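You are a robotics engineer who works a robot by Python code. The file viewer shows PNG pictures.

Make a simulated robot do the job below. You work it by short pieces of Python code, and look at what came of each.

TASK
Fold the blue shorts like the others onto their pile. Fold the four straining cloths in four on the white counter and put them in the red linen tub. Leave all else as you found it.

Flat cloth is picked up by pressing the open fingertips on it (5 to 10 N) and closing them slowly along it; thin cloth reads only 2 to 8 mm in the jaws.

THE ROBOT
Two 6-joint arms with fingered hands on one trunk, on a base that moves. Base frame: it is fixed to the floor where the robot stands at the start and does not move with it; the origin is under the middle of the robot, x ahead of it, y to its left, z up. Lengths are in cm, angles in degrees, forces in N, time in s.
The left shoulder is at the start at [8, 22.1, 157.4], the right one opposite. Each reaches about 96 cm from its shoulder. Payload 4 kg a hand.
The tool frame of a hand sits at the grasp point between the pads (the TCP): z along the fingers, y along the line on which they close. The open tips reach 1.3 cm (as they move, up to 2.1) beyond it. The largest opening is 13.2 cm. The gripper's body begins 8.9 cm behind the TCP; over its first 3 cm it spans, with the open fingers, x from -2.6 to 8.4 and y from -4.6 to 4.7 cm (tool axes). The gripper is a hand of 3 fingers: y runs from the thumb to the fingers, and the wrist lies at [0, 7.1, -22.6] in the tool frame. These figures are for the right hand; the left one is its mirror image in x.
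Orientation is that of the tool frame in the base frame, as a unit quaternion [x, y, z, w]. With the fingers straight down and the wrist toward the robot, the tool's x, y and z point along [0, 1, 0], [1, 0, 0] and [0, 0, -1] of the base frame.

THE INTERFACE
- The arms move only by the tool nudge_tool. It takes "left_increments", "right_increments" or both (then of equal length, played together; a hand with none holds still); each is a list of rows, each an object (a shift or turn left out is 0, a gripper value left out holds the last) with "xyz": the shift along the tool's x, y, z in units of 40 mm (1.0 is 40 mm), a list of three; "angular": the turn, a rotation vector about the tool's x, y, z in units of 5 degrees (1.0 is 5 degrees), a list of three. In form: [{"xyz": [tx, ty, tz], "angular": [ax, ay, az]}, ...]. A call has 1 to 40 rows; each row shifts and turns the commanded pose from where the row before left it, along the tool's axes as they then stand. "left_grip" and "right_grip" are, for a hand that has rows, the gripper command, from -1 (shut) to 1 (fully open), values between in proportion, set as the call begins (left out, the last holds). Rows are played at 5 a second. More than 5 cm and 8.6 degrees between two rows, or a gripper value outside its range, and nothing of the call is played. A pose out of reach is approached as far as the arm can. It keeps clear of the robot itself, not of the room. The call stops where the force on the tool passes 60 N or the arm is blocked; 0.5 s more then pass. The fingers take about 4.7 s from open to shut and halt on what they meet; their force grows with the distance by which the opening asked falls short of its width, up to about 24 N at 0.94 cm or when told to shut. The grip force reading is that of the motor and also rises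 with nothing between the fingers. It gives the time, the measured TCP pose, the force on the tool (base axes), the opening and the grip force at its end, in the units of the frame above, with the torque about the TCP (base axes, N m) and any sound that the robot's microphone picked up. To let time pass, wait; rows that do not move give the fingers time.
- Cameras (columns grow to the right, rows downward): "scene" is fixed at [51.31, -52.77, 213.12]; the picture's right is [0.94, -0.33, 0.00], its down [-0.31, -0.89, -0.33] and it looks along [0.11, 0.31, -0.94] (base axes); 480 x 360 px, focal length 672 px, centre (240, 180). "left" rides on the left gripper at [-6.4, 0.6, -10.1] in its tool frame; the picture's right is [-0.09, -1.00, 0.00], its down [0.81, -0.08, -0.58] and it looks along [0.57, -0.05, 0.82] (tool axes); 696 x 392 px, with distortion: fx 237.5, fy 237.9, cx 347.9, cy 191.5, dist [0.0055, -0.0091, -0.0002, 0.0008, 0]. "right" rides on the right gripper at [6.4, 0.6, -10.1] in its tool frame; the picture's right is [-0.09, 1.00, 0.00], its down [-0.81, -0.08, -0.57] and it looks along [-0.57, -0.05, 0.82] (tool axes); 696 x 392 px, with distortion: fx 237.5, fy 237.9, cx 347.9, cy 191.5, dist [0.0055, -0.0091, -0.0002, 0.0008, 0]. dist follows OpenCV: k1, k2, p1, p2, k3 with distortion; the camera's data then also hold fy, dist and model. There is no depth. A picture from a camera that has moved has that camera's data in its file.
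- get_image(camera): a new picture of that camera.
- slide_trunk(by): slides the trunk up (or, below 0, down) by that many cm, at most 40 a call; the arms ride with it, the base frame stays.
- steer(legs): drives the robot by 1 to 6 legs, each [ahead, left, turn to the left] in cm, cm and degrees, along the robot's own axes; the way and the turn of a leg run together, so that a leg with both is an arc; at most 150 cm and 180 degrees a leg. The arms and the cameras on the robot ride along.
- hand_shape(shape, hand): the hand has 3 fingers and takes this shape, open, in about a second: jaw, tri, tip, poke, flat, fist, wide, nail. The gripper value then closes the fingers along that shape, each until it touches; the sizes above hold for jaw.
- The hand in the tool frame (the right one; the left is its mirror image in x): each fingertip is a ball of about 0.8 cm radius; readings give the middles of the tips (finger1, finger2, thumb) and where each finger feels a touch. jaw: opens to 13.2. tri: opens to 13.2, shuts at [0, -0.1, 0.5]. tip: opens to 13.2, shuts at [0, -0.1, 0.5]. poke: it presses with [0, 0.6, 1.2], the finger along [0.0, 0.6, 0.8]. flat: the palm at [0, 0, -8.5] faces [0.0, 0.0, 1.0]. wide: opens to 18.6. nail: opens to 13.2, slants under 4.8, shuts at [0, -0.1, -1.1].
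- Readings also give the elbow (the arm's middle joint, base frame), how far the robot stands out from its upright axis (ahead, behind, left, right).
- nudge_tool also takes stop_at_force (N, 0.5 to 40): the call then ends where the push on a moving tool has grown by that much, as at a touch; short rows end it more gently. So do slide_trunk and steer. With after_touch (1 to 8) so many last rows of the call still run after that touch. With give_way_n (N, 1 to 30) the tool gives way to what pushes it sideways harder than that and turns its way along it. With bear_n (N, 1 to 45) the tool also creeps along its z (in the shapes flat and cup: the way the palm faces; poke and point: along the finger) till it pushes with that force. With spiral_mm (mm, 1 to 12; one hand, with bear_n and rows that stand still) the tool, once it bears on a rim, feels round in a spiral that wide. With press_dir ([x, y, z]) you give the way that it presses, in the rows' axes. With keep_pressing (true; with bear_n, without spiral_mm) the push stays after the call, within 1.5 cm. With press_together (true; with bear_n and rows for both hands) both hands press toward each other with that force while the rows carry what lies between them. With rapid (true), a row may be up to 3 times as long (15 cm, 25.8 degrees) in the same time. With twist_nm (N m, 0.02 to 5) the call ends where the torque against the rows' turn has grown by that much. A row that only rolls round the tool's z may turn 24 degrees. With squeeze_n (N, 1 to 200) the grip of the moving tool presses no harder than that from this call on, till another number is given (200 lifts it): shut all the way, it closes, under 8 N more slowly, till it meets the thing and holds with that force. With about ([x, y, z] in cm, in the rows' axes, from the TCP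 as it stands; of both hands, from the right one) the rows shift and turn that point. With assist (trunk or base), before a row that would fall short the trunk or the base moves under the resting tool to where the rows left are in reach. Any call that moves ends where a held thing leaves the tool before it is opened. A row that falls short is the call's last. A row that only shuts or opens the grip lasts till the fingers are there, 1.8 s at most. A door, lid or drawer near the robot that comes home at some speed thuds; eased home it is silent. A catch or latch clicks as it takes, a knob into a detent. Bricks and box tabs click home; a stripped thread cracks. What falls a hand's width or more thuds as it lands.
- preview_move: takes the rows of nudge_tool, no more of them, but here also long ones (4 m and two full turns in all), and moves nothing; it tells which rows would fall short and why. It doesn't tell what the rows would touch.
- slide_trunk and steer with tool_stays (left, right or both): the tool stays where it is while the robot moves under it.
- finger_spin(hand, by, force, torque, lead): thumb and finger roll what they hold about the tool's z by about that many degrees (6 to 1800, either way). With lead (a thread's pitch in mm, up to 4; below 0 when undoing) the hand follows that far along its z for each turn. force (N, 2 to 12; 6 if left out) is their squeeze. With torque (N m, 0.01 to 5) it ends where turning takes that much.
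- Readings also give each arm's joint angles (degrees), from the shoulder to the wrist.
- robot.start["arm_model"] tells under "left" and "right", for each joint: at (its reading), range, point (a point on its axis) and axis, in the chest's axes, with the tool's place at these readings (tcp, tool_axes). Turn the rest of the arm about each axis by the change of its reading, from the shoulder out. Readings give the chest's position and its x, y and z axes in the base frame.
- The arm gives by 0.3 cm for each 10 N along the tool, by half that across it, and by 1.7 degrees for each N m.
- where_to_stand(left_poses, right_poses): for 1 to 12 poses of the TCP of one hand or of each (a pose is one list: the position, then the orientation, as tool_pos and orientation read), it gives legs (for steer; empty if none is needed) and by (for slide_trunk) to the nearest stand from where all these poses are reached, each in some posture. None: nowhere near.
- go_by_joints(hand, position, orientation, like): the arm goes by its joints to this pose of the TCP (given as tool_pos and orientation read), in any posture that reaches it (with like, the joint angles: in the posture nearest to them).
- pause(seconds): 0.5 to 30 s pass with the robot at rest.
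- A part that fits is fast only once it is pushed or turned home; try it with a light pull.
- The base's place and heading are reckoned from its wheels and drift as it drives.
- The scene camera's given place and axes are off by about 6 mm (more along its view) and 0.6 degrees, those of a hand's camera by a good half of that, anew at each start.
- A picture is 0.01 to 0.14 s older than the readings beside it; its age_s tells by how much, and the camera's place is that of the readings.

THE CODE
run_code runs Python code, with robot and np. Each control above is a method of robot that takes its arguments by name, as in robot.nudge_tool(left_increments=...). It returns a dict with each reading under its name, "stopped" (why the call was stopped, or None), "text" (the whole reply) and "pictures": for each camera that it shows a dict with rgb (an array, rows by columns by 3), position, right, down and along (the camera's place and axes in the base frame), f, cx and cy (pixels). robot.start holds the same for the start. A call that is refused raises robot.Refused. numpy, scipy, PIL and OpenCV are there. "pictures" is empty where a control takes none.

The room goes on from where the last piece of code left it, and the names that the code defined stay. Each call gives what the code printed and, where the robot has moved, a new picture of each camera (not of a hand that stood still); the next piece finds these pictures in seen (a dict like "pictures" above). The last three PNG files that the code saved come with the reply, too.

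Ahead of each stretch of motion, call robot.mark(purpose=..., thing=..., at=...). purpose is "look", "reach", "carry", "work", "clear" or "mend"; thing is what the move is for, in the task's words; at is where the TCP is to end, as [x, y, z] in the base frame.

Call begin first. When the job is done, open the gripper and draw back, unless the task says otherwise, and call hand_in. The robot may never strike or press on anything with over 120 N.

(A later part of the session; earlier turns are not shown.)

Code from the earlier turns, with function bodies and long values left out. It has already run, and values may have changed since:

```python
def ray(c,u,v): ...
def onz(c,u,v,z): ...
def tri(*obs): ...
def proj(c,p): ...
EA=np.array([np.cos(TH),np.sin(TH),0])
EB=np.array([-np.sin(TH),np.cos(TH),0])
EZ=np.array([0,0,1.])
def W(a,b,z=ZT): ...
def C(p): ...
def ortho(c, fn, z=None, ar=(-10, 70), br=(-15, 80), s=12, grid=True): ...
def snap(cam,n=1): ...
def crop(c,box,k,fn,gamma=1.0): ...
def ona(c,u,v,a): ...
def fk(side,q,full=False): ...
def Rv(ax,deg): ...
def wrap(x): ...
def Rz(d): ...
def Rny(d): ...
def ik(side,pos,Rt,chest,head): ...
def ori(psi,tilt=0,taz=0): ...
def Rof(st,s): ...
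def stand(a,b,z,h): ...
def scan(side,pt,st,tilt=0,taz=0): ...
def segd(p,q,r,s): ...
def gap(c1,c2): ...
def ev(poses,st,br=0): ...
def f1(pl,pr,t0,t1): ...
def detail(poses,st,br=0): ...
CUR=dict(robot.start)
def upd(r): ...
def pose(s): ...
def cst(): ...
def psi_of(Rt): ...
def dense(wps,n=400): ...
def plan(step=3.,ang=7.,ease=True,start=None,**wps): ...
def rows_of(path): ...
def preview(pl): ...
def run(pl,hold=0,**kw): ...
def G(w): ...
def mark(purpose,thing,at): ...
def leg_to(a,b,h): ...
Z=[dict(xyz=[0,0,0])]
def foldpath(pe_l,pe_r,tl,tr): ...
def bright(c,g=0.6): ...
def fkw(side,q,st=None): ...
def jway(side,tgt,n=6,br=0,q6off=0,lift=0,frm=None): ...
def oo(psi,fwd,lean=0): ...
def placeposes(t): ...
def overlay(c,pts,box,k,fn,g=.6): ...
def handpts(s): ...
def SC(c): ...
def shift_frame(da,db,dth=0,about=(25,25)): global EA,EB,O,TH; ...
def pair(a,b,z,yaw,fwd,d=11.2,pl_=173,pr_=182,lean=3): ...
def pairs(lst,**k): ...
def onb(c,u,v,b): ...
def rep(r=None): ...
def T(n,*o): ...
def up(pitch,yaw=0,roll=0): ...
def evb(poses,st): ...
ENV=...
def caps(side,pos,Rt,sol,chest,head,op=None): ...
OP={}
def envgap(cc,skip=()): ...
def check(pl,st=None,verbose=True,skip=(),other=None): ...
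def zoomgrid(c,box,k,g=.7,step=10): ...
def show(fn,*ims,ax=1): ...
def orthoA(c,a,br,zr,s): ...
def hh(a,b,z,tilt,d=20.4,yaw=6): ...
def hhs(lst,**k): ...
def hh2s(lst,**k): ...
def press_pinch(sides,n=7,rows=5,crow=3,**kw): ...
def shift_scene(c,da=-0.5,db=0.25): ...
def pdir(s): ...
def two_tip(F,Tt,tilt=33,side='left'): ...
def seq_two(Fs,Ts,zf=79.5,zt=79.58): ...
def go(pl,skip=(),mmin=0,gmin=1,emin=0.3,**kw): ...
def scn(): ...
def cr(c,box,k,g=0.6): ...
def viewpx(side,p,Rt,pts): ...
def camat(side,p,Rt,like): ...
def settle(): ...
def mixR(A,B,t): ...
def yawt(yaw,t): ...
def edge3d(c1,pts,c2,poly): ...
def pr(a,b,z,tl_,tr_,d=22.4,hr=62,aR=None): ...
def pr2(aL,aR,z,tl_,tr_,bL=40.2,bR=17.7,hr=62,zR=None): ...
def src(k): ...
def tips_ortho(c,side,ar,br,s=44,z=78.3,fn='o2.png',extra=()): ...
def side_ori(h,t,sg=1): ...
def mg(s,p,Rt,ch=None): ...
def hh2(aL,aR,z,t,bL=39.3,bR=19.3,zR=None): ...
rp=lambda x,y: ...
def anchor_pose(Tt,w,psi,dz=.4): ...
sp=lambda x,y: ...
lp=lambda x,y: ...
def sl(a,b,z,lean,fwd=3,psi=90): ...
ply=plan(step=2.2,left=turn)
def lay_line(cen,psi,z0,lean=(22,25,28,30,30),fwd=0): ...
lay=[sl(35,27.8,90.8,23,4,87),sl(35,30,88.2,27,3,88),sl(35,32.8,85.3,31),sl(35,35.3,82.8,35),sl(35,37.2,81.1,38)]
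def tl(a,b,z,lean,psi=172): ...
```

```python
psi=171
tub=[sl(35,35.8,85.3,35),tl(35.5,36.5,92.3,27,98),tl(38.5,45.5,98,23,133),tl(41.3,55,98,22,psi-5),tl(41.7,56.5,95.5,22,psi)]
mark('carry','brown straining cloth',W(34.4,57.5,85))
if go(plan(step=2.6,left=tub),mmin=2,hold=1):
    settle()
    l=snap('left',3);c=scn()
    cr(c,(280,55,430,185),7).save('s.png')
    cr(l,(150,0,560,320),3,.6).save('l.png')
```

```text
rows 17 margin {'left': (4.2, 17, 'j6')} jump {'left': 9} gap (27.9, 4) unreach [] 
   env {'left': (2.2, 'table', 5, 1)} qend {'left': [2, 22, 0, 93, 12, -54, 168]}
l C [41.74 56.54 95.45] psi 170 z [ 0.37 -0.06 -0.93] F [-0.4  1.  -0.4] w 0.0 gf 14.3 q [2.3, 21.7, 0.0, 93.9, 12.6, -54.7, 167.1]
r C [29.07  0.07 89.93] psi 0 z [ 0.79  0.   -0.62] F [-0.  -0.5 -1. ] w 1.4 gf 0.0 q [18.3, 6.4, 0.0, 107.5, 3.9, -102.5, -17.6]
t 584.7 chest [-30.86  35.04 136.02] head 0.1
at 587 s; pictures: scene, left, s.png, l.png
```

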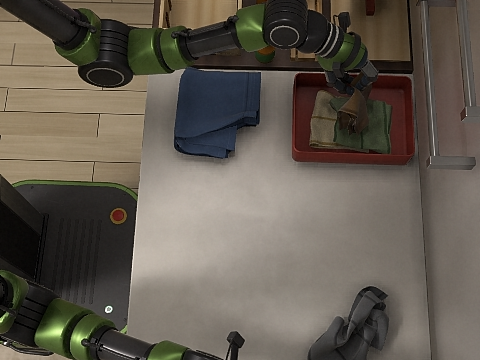

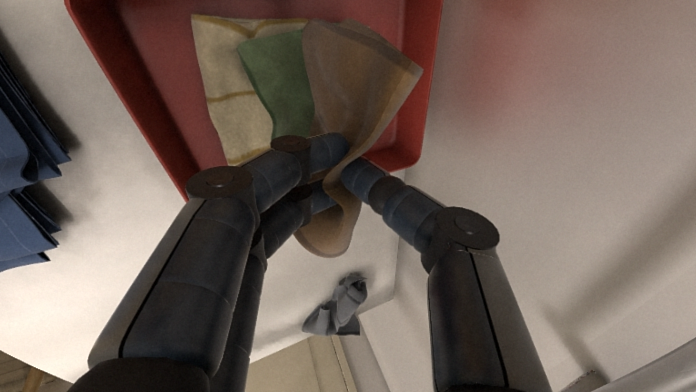

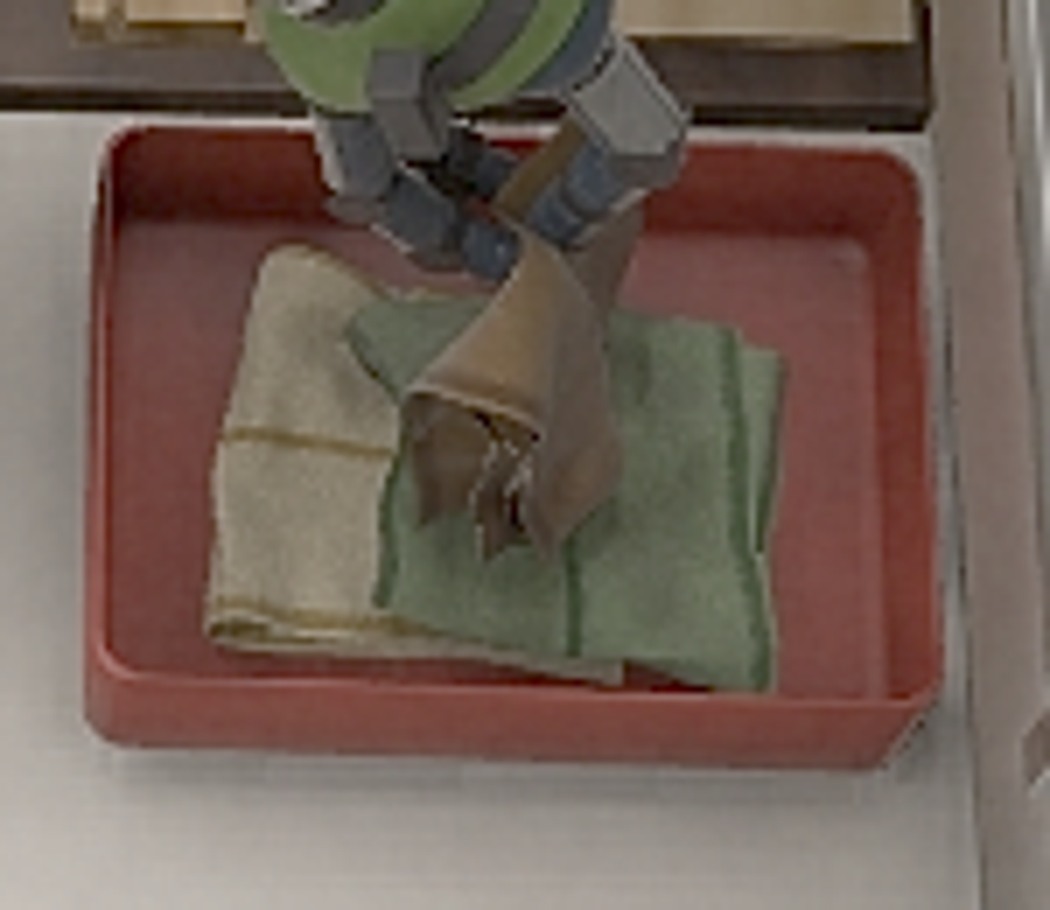

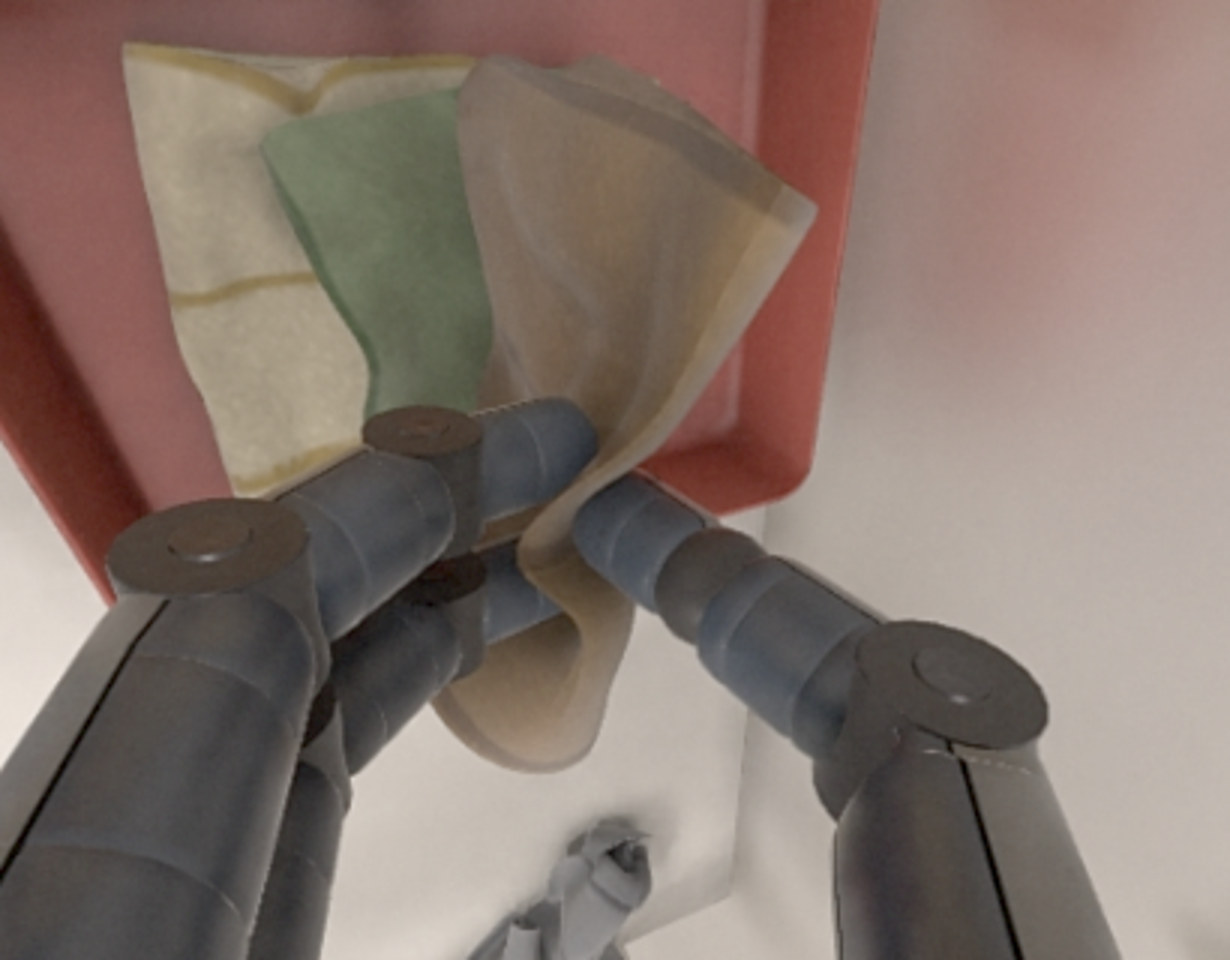

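```python
lay2=[tl(44.6,56,95.7,24,169),tl(45.7,55.9,94.3,25,169),tl(43.6,56.3,92,26,169),tl(40.6,56.7,89.7,27,170),tl(37.8,57.1,87.6,28,170),tl(35.8,57.3,86,28,171),tl(34.5,57.5,85.1,28,171)]
if go(plan(step=1.6,left=lay2),mmin=1.5):
    settle()
    l=snap('left',3);c=scn()
    cr(c,(280,55,430,185),7).save('s.png')
    cr(l,(150,0,560,320),3,.6).save('l.png')
```

```text
rows 14 margin {'left': (5.5, 1, 'j6')} jump {'left': 3} gap (32.2, 14) unreach [] 
   env {'left': (0.6, 'tubN', 5, 14)} qend {'left': [4, 5, 0, 96, 21, -35, 157]}
l C [34.57 57.37 85.16] psi 171 z [ 0.47 -0.07 -0.88] F [-1.1  1.1 -0.1] w 0.0 gf 13.9 q [4.1, 4.3, 0.0, 96.8, 20.5, -35.1, 158.2]
r C [29.06  0.07 89.94] psi 0 z [ 0.79  0.   -0.62] F [ 0.1 -0.7 -0.8] w 1.4 gf 0.0 q [18.3, 6.5, 0.0, 107.4, 3.9, -102.4, -17.6]
t 592.8 chest [-30.93  35.04 136.02] head 0.1
at 595 s; pictures: scene, left, s.png, l.png
```

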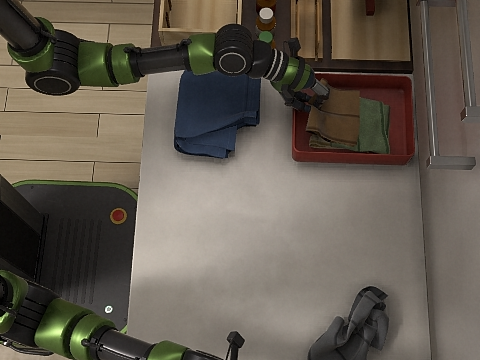

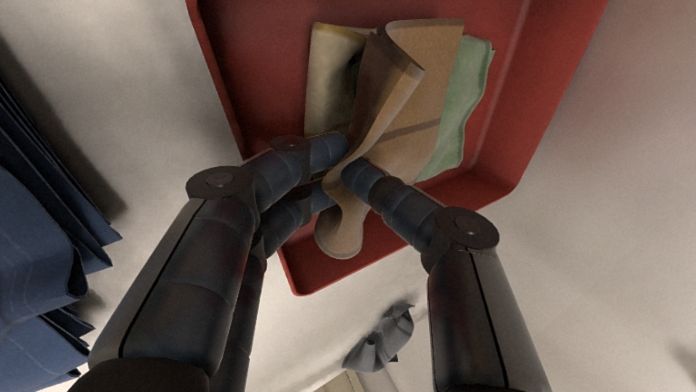

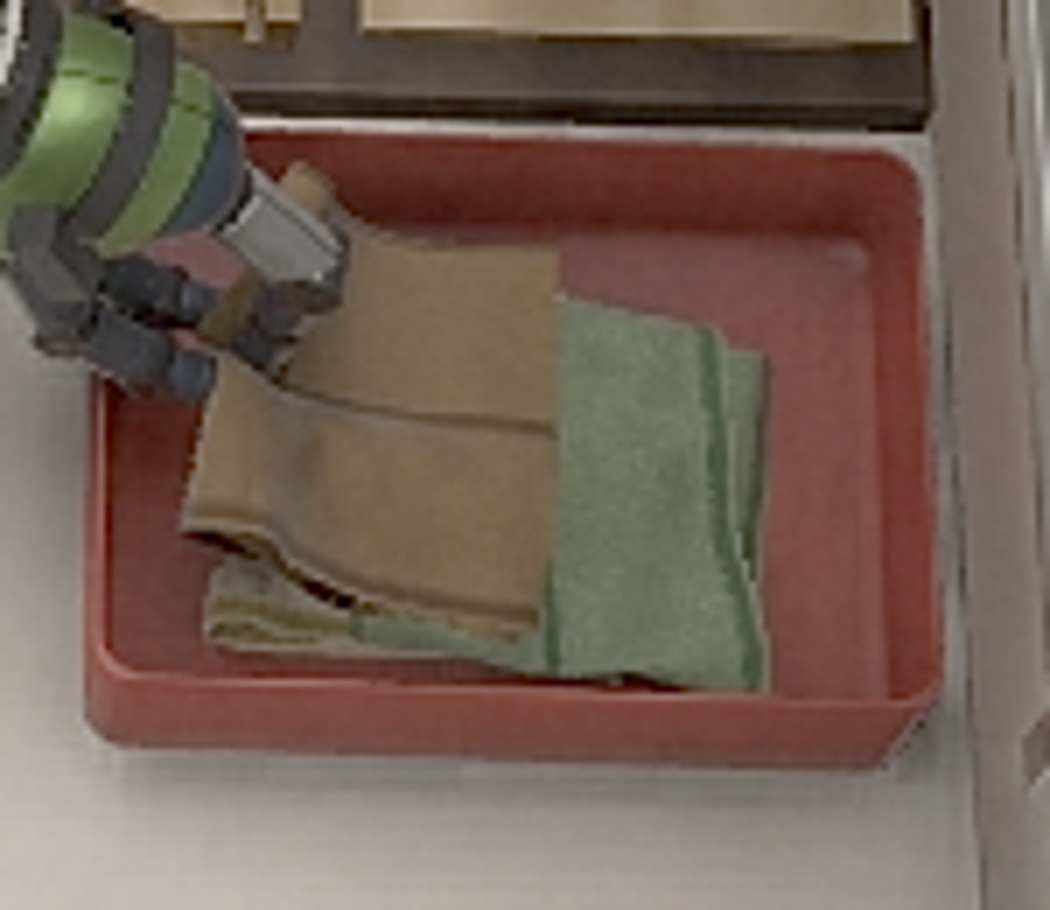

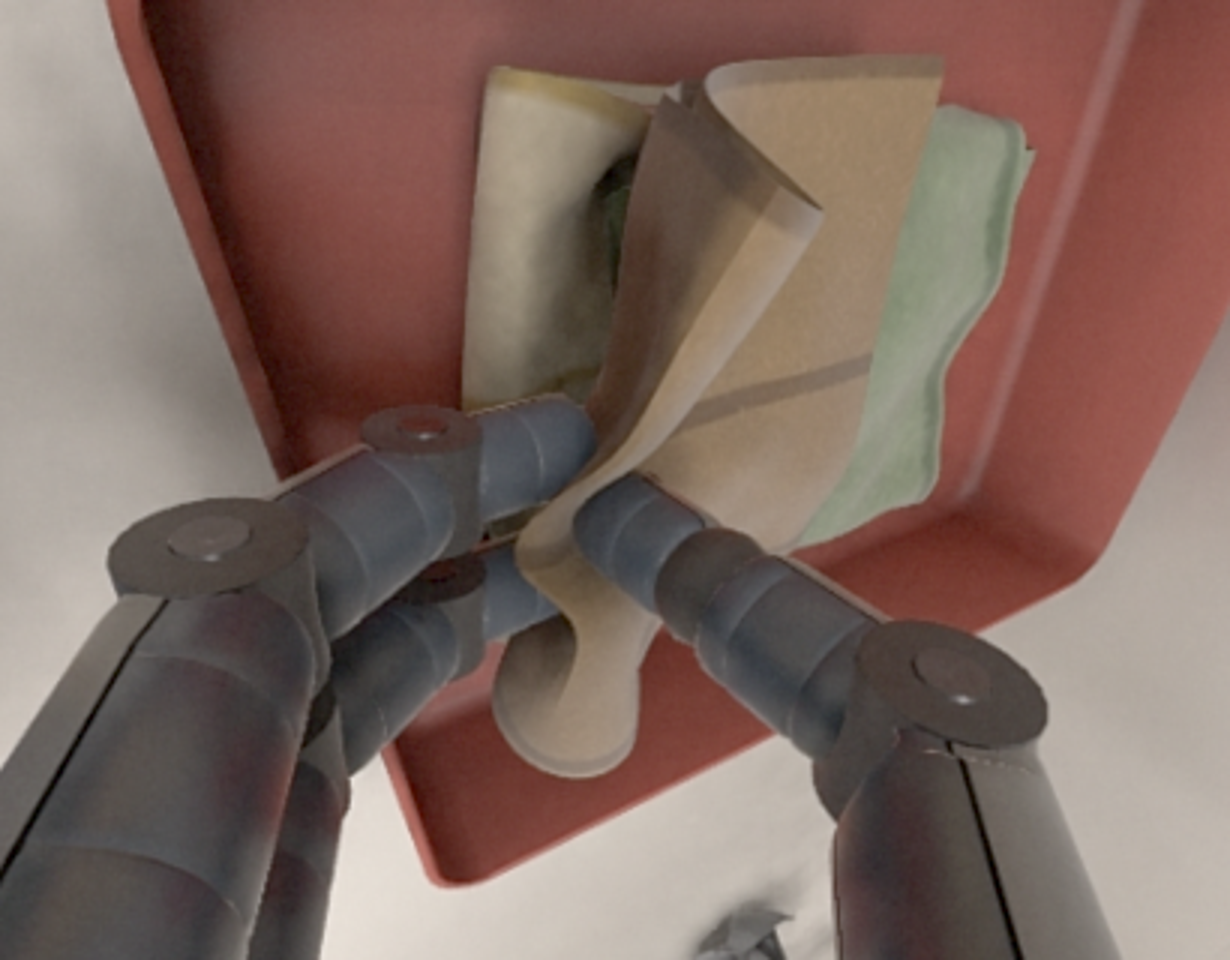

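```python
mark('clear','brown straining cloth',W(30.5,57,91))
OP['left']=1.7
ply=plan(step=1.2,left=[tl(33.8,57.5,85.7,28,171),tl(32.2,57.7,86.8,28,170),tl(30.8,57.5,88.8,26,166),tl(30.3,56.5,91.5,22,160)])
m=check(ply)
r0=upd(robot.nudge_tool(left_increments=Z*1,left_grip=G(1.2)));rep(r0)
if go(ply,mmin=1.5,emin=0,left_grip=G(1.7)):
    settle()
    l=snap('left',3);c=scn()
    cr(c,(280,55,430,185),7).save('s.png')
    cr(l,(150,0,560,320),3,.6).save('l.png')
```

```text
rows 9 margin {'left': (13.9, 1, 'j6')} jump {'left': 4} gap (32.2, 9) unreach [] 
   env {'left': (0.3, 'tubN', 5, 1)} qend {'left': [6, 5, 0, 109, 27, -58, 152]}
!! left_touch: [-, [1.22, 3.77, -0.69], -]
l C [34.59 57.36 85.17] psi 171 z [ 0.47 -0.07 -0.88] F [-0.1  0.8  1. ] w 1.29 gf 0.0 q [4.0, 4.4, 0.0, 96.8, 20.4, -35.2, 158.3]
r C [29.07  0.06 89.93] psi 0 z [ 0.79  0.   -0.62] F [ 0.1 -0.3 -0.5] w 1.4 gf 0.0 q [18.3, 6.5, 0.0, 107.4, 3.9, -102.4, -17.6]
t 596.6 chest [-30.91  35.04 136.02] head 0.1
rows 9 margin {'left': (13.9, 1, 'j6')} jump {'left': 4} gap (32.2, 9) unreach [] 
   env {'left': (0.3, 'tubN', 5, 1)} qend {'left': [6, 5, 0, 109, 27, -58, 152]}
l C [30.29 56.5  91.48] psi 160 z [ 0.35 -0.13 -0.93] F [-0.5  1.2 -0.6] w 1.72 gf 0.1 q [6.9, 4.6, 0.0, 110.2, 27.9, -58.7, 151.4]
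r C [29.06  0.07 89.94] psi 0 z [ 0.79  0.   -0.62] F [ 0.2 -0.5 -0.9] w 1.4 gf 0.1 q [18.3, 6.5, 0.0, 107.4, 3.9, -102.4, -17.6]
t 599.0 chest [-30.92  35.04 136.02] head 0.1
at 599 s; pictures: scene, left, s.png, l.png
```

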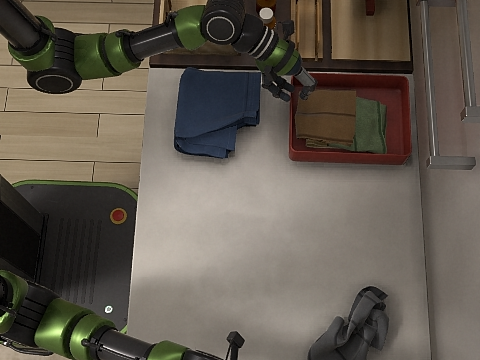

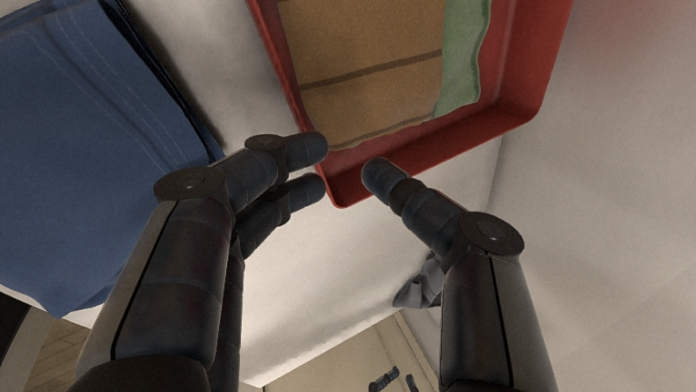

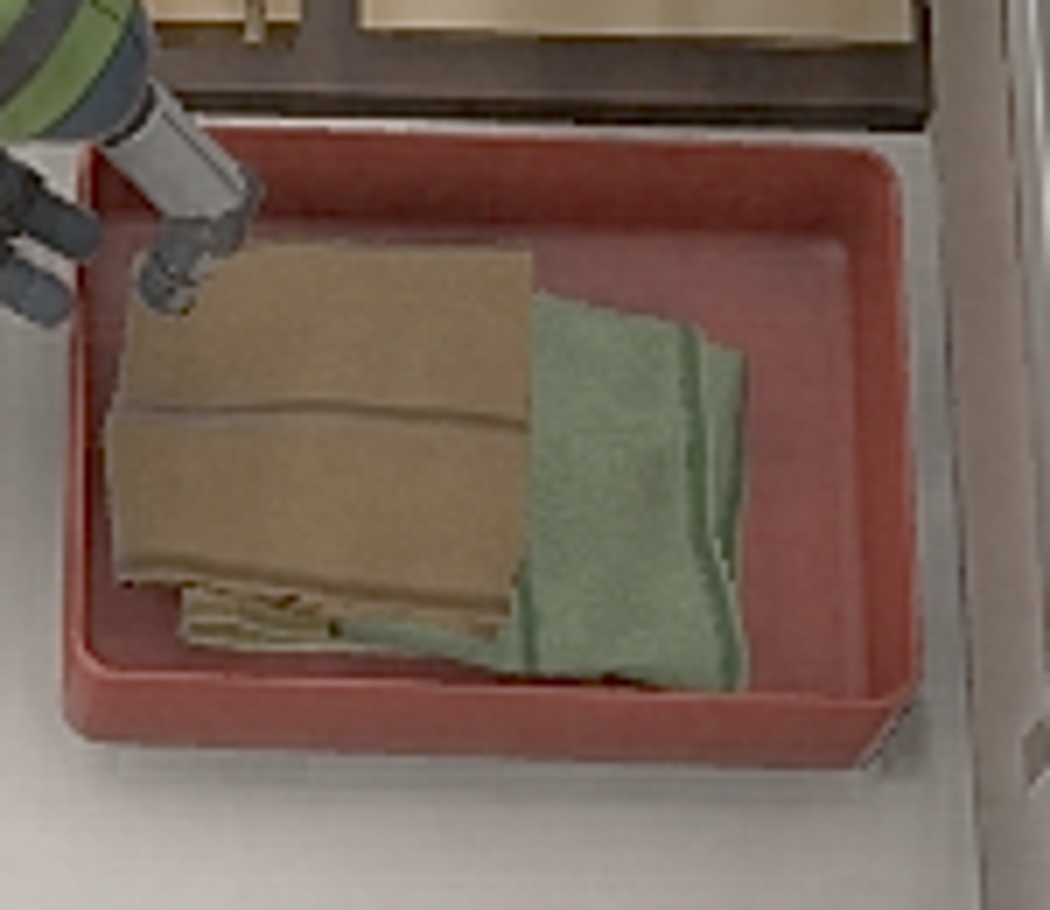

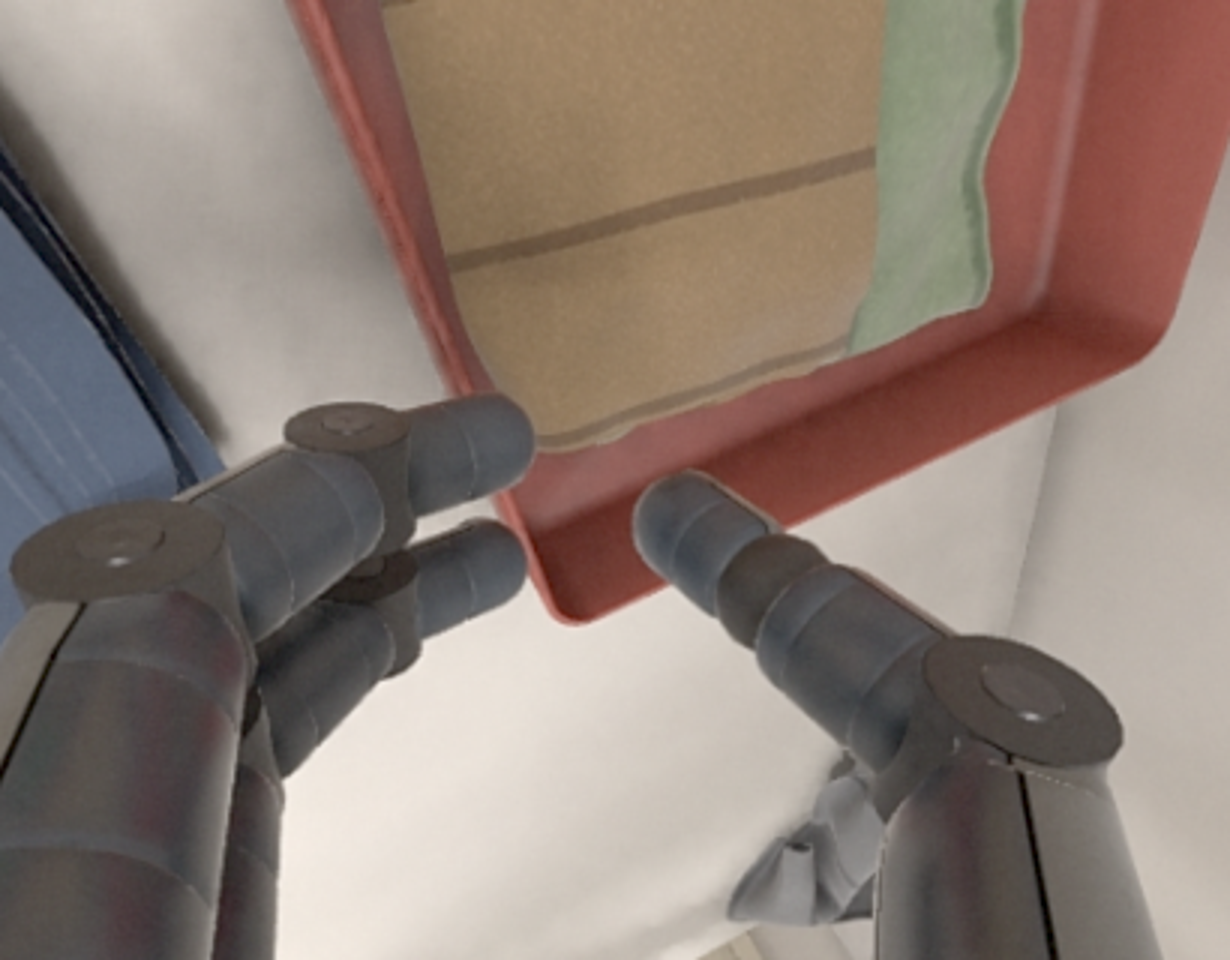

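```python
for k in ('tubN','tubF','tubR','tubL'):
    b=list(ENV[k]);b[0]-=.7;b[1]-=.7;ENV[k]=tuple(b)
r=snap('right',6);rG0=r
cr(r,(240,0,440,140),6,.45).save('r.png')
for nm,uv in [('tip',(388,105.5)),('hem1',(370,109)),('hem2',(350,116)),('hem3',(320,107)),('hem4',(290,83)),('hem5',(270,50)),('side1',(375,86)),('side2',(361,65))]:
    print(nm,[C(onz(r,*uv,z)).round(1).tolist() for z in (78.5,80,82,84,86)])
ortho(c,'o.png',z=80,ar=(28,58),br=(2,26),s=32)
cr(l,(380,240,460,320),12,.55).save('l.png')
```

```text
tip [[52.7, -3.5, 78.5], [50.1, -2.7, 80.0], [46.6, -1.6, 82.0], [43.2, -0.5, 84.0], [39.8, 0.7, 86.0]]
hem1 [[48.0, -2.7, 78.5], [45.8, -1.9, 80.0], [42.9, -0.9, 82.0], [40.0, 0.1, 84.0], [37.0, 1.1, 86.0]]
hem2 [[43.7, -2.4, 78.5], [41.9, -1.6, 80.0], [39.4, -0.6, 82.0], [37.0, 0.3, 84.0], [34.5, 1.3, 86.0]]
hem3 [[39.0, -0.0, 78.5], [37.5, 0.5, 80.0], [35.6, 1.3, 82.0], [33.7, 2.0, 84.0], [31.8, 2.7, 86.0]]
hem4 [[35.8, 2.9, 78.5], [34.7, 3.2, 80.0], [33.1, 3.6, 82.0], [31.5, 4.0, 84.0], [29.9, 4.4, 86.0]]
hem5 [[34.6, 5.5, 78.5], [33.5, 5.6, 80.0], [32.1, 5.7, 82.0], [30.6, 5.8, 84.0], [29.2, 6.0, 86.0]]
side1 [[49.3, -0.2, 78.5], [47.0, 0.4, 80.0], [43.9, 1.1, 82.0], [40.9, 1.9, 84.0], [37.8, 2.6, 86.0]]
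side2 [[46.5, 2.7, 78.5], [44.4, 3.0, 80.0], [41.7, 3.4, 82.0], [38.9, 3.9, 84.0], [36.1, 4.3, 86.0]]
at 599 s; pictures: r.png, o.png, l.png
```

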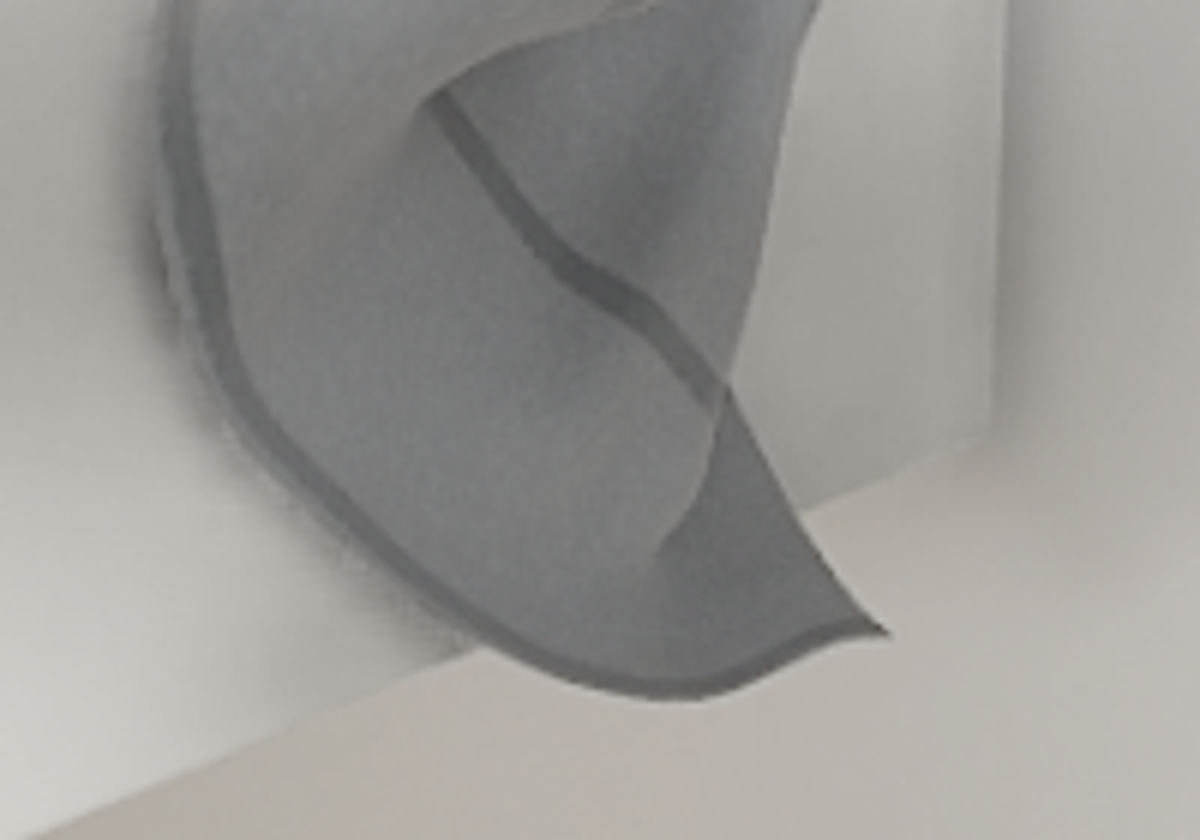

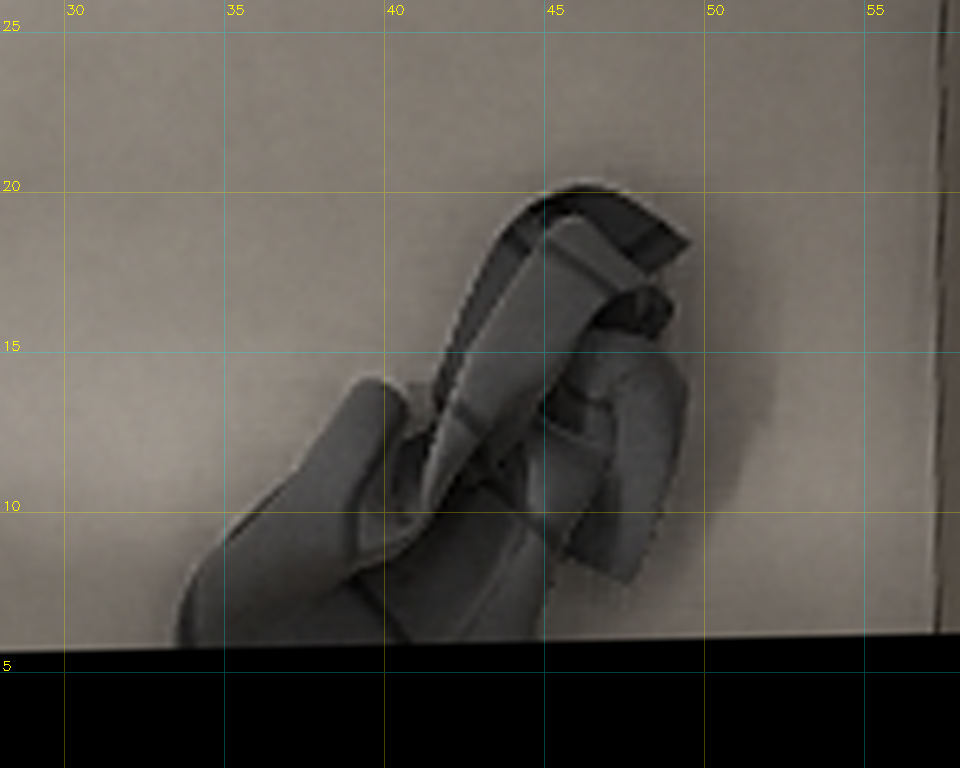

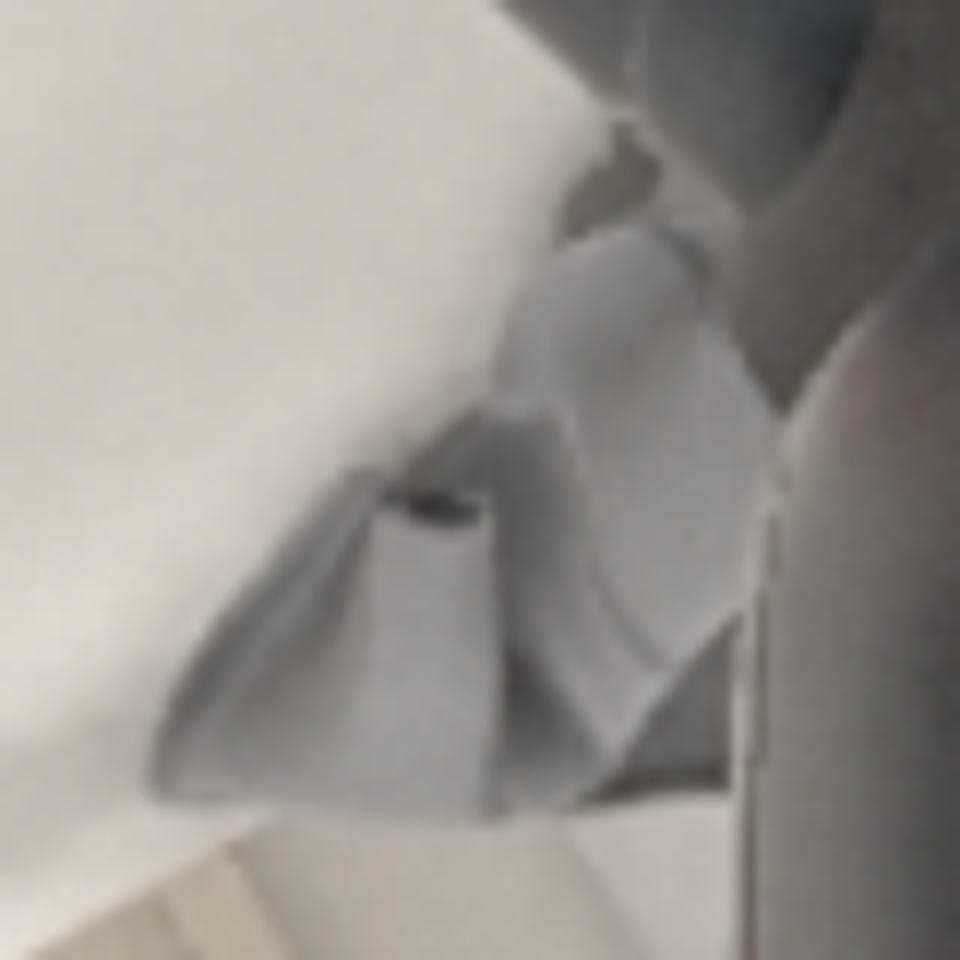

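```python
def camat(side,p,Rt,ref):
    p0,R0=pose(side);d=dict(ref);M=Rt@R0.T
    d['position']=p+M@(np.array(ref['position'])-p0)
    for k in('right','down','along'): d[k]=M@np.array(ref[k])
    return d
cA=camat('right',W(23.42,19.39,116.09),hh(0,0,0,78)[1][1],rG0)
cB=camat('right',W(36.83,19.32,87.24),hh(0,0,0,62)[1][1],rG0)
TIP=T('tip',(rG0,388,105.5),(cA,224,215.5),(cB,362.5,281))
T('tipAB',(cA,224,215.5),(cB,362.5,281));T('tip0B',(rG0,388,105.5),(cB,362.5,281))
polyA=[(224,215.5),(216,218),(207,226),(195,231),(175,232),(155,229),(140,221),(134,205)]
for p in edge3d(rG0,[(380,105.5),(370,109),(350,116),(335,114),(320,107),(290,83)],cA,polyA): print('hem',p)
polyB=[(362.5,281),(352,269),(342,257)]
for p in edge3d(rG0,[(381,95),(375,86),(368,76)],cB,polyB): print('side',p)
```

```text
tip [47.29 -1.7  81.64] [0.08, 0.18, 0.11]
tipAB [47.12 -1.46 81.79] [0.13, 0.13]
tip0B [47.2  -1.75 81.65] [0.02, 0.02]
hem (array([47.22, -1.86, 80.54]), 0.0)
hem (array([46.36, -2.14, 79.62]), 0.0)
hem (array([43.46, -2.25, 78.71]), 0.01)
hem (array([41.74, -1.59, 77.91]), 0.02)
hem (array([40.  , -0.38, 77.44]), 0.02)
hem (array([37.32,  2.52, 76.63]), 0.01)
side (array([47.1 , -0.59, 80.77]), 0.0)
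side (array([47.08,  0.38, 79.96]), 0.0)
side (array([47.18,  1.42, 78.94]), 0.0)
at 599 s; pictures: none, as the robot has not moved
```

```python
OP['right']=2.4
Rc=oo(0,36,-8);tg=W(46.8,-1.0,80.4)
for f in (30,33,36,40):
    Rq=oo(0,f,-8);print(f);check(plan(right=[(W(39,-.6,88.5),mixR(pose('right')[1],Rq,.6)),(tg+[0,0,4.5],Rq),(tg,Rq)]),skip=('grey','grey2'))
```

```text
30
rows 10 margin {'right': (8.8, 4, 'j5')} jump {'right': 16} gap (32.2, 7) unreach [('r', 8), ('r', 9), ('r', 10)] 
   env {'right': (5.8, 'table', 9, 7)} qend {'right': [10, 46, 0, 43, -7, -96, -6]}
33
rows 10 margin {'right': (10.1, 3, 'j5')} jump {'right': 18} gap (32.2, 8) unreach [('r', 9), ('r', 10)] 
   env {'right': (3.6, 'table', 9, 8)} qend {'right': [10, 51, 0, 29, -7, -87, -4]}
36
rows 10 margin {'right': (3.1, 10, 'j3')} jump {'right': 14} gap (32.2, 10) unreach [] 
   env {'right': (0.4, 'table', 9, 10)} qend {'right': [10, 53, 0, 18, -7, -75, -3]}
40
rows 10 margin {'right': (12.4, 2, 'j5')} jump {'right': 11} gap (32.2, 10) unreach [] 
   env {'right': (0.3, 'table', 9, 10)} qend {'right': [10, 46, 0, 33, -6, -78, -4]}
at 599 s; pictures: none, as the robot has not moved
```

```python
Rc=oo(0,41,-4);tg=W(46.8,-1.1,80.5)
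mark('reach','grey straining cloth corner',tg)
ply=plan(step=2.6,right=[(W(38.5,-.7,88.8),mixR(pose('right')[1],Rc,.6)),(tg+W(-.3,0,4.5)-W(0,0,0),Rc)])
if go(ply,skip=('grey','grey2'),mmin=3,right_grip=G(2.6)):
    r=snap('right',4)
    p,Rt=pose('right');print([C(p+Rt@np.array(t)) for t in CUR['right_fingertips']], proj(r,TIP))
    cr(r,(200,20,460,260),4,.45).save('r.png')
```

```text
rows 9 margin {'right': (12.3, 2, 'j5')} jump {'right': 9} gap (32.2, 9) unreach [] 
   env {'right': (4.4, 'table', 9, 9)} qend {'right': [12, 41, 0, 49, -3, -88, -9]}
l C [30.33 56.53 91.48] psi 160 z [ 0.35 -0.13 -0.93] F [-0.8  1.2 -0.8] w 1.72 gf 0.0 q [6.9, 4.5, 0.0, 110.4, 27.9, -58.8, 151.4]
r C [46.56 -1.15 84.98] psi -1 z [ 0.66 -0.07 -0.75] F [-0.5 -0.5 -0.7] w 2.57 gf 0.0 q [11.7, 40.0, 0.0, 51.4, -2.5, -89.6, -9.0]
t 601.3 chest [-30.79  35.03 136.02] head 0.1
[array([48.51, -0.04, 85.93]), array([48.46, -2.4 , 86.09]), array([45.19, -1.17, 83.21])] [[321.27 163.3 ]]
at 601 s; pictures: scene, right, r.png
```

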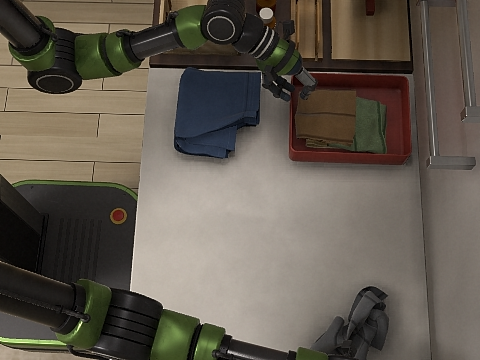

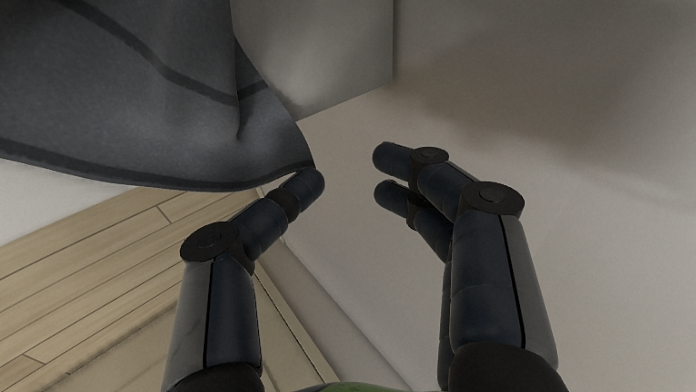

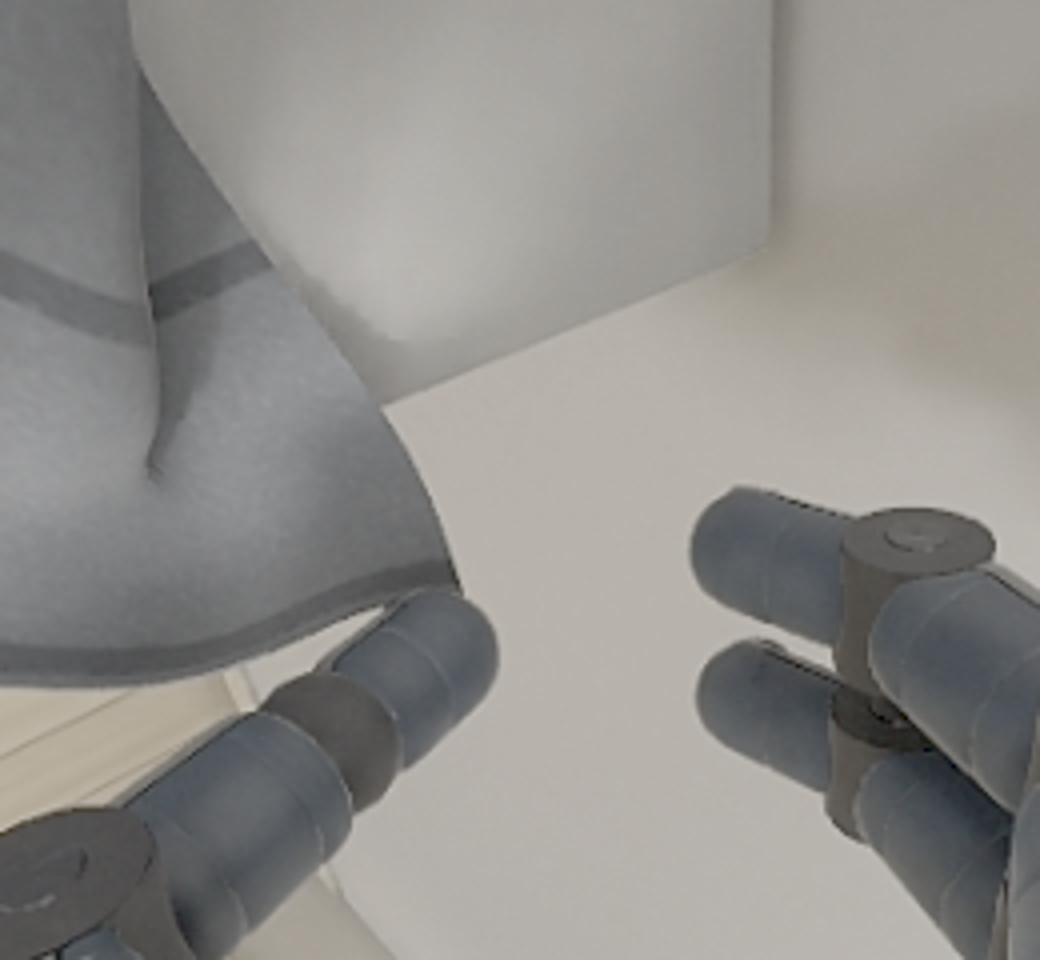

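```python
TIP=T('tip',(r,315.6,168.5),(rG0,388,105.5),(cB,362.5,281))
T('tip2',(r,315.6,168.5),(rG0,388,105.5))
poly0=[(388,105.5),(380,105.5),(370,109),(360,114),(350,116),(335,114),(320,107),(305,97),(290,83)]
rp=lambda x,y:(200+x/4,20+y/4)
for p in edge3d(r,[rp(*q) for q in [(385,605),(320,632),(250,660),(150,684),(20,686)]],rG0,poly0): print('hem',p)
poly1=[(388,105.5),(381,96),(374,86),(367,75),(361,65)]
for p in edge3d(r,[rp(*q) for q in [(445,540),(420,475),(385,410),(330,335),(270,262)]],rG0,poly1): print('side',p)
```

```text
tip [46.91 -1.66 81.77] [0.19, 0.06, 0.17]
tip2 [46.61 -1.56 82.02] [0.0, 0.0]
hem (array([45.48, -1.27, 81.79]), 0.0)
hem (array([44.41, -1.09, 81.92]), 0.0)
hem (array([43.44, -1.04, 81.82]), 0.0)
hem (array([42.41, -1.62, 80.35]), 0.0)
hem (array([41.05, -1.3 , 79.46]), 0.0)
side (array([46.93, -1.07, 81.27]), 0.0)
side (array([47.24, -0.4 , 80.38]), 0.0)
side (array([47.32,  0.42, 79.57]), 0.0)
side (array([47.07,  1.52, 78.9 ]), 0.0)
side (array([46.69,  2.6 , 78.4 ]), 0.0)
at 601 s; pictures: none, as the robot has not moved
```

```python
l=snap('left',8)
cr(l,(385,270,450,320),16,.6).save('l.png')
lq=lambda x,y:(380+x/12,240+y/12)
for q in [(725,795),(660,800),(590,812),(500,822),(400,820)]:
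    print([C(onb(l,*lq(*q),b)).round(1).tolist() for b in (-2.2,-1.2)])
polyA=[(223.5,215.5),(215,220),(205,227.5),(190,231),(170,232),(150,229),(137.5,220),(134,202)]
for p in edge3d(r,[rp(*q) for q in [(385,605),(320,632),(250,660),(150,684),(20,686)]],cA,polyA): print('hemA',p)
polyB=[(362.5,281),(350,287),(342,297),(325,308),(300,317),(277,321)]
for p in edge3d(r,[rp(*q) for q in [(385,605),(320,632),(250,660),(150,684),(20,686)]],cB,polyB): print('hemB',p)
print(proj(l,TIP))
```

```text
[[45.8, -2.2, 81.2], [45.6, -1.2, 81.5]]
[[44.6, -2.2, 80.7], [44.4, -1.2, 81.0]]
[[43.2, -2.2, 80.2], [43.0, -1.2, 80.5]]
[[41.4, -2.2, 79.5], [41.3, -1.2, 79.8]]
[[39.6, -2.2, 78.5], [39.5, -1.2, 78.9]]
hemA (array([43.96,  1.08, 85.28]), 0.0)
hemA (array([42.9 ,  1.86, 86.35]), 0.0)
hemA (array([42.16,  2.36, 87.01]), 0.0)
hemA (array([41.56,  2.35, 86.71]), 0.0)
hemA (array([41.  , -0.12, 81.58]), 0.01)
hemB (array([46.06, -2.18, 80.44]), 0.0)
hemB (array([45.  , -2.23, 80.2 ]), 0.01)
hemB (array([43.9 , -2.28, 79.93]), 0.0)
hemB (array([42.57, -2.3 , 79.24]), 0.01)
hemB (array([41.07, -1.71, 78.72]), 0.01)
[[445.56 305.45]]
at 601 s; pictures: l.png
```

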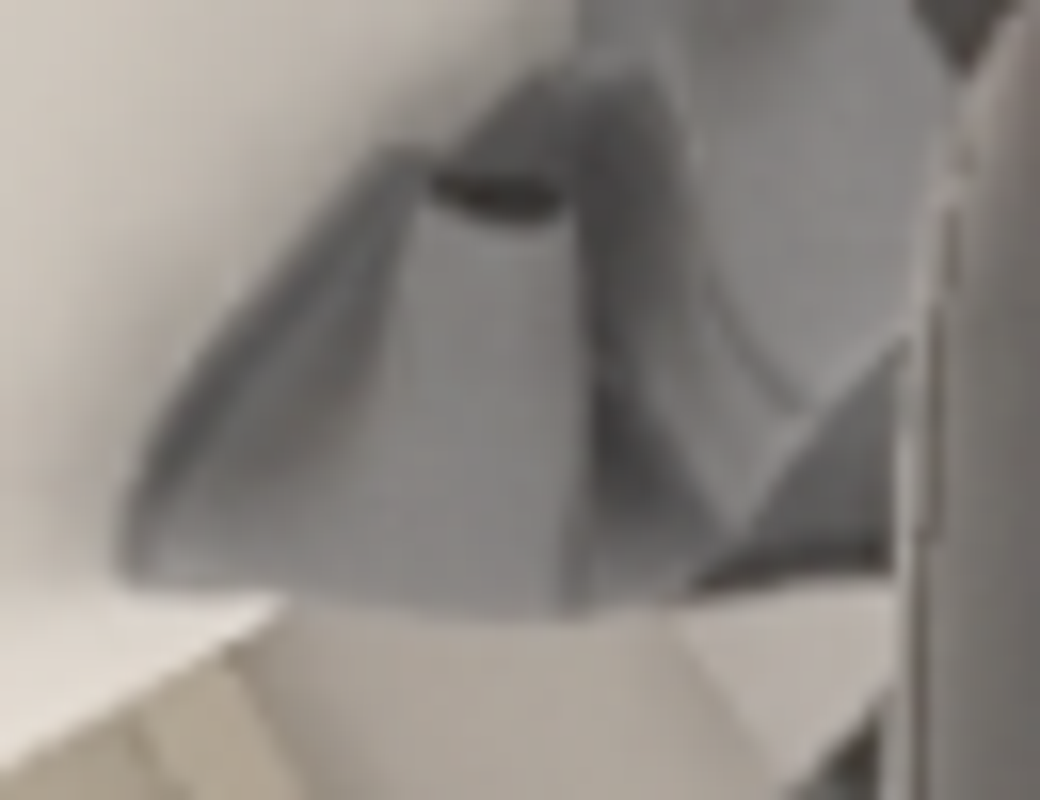

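```python
def frameC(z,y):
    M=np.c_[EA,EB,EZ];z=M@np.array(z,float);z/=np.linalg.norm(z);y=M@np.array(y,float);y-=z*(y@z);y/=np.linalg.norm(y)
    return np.c_[np.cross(y,z),y,z]
Rc=frameC((.52,.58,-.62),(-.1,.76,.62))
Pp=W(45.7,-.95,80.0);tg=Pp-.45*Rc[:,2];pre=tg-3.2*Rc[:,2]
print(C(tg),C(pre),psi_of(Rc))
ply=plan(step=2,right=[(W(44.5,-2.8,85),mixR(pose('right')[1],Rc,.6)),(pre,Rc)])
check(plan(start={'right':(pre,Rc)},right=[(tg,Rc)]),skip=('grey','grey2'))
if go(ply,skip=('grey','grey2'),mmin=3):
    r1=r;r=snap('right',4)
    p,Rt=pose('right');print([C(p+Rt@np.array(t)) for t in CUR['right_fingertips']], proj(r,TIP),proj(r,Pp))
    cr(r,(220,20,480,260),4,.45).save('r.png')
```

```text
[45.46 -1.21 80.28] [43.79 -3.08 82.27] 97.69260001772456
rows 3 margin {'right': (17.3, 3, 'j3')} jump {'right': 5} gap (32.2, 3) unreach [] 
   env {'right': (1.7, 'table', 9, 3)} qend {'right': [22, 43, 0, 32, 9, -48, -100]}
rows 13 margin {'right': (27.0, 1, 'j5')} jump {'right': 8} gap (32.2, 13) unreach [] 
   env {'right': (3.7, 'table', 5, 13)} qend {'right': [24, 38, 0, 44, 10, -56, -101]}
l C [30.32 56.49 91.49] psi 160 z [ 0.35 -0.13 -0.93] F [-0.7  1.2 -0.8] w 1.72 gf 0.0 q [6.9, 4.5, 0.0, 110.4, 27.9, -58.8, 151.4]
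r C [43.74 -3.14 82.27] psi 98 z [ 0.52  0.58 -0.62] F [ 0.1 -0.1 -1.8] w 2.57 gf 0.2 q [23.5, 37.0, 0.0, 47.0, 9.9, -57.5, -101.0]
t 604.4 chest [-30.83  34.98 136.02] head 0.1
[array([42.79, -0.94, 82.75]), array([44.8 , -1.5 , 83.88]), array([44.19, -4.58, 80.61])] [[357.91 184.05]] [[348.1 150. ]]
at 604 s; pictures: scene, right, r.png
```

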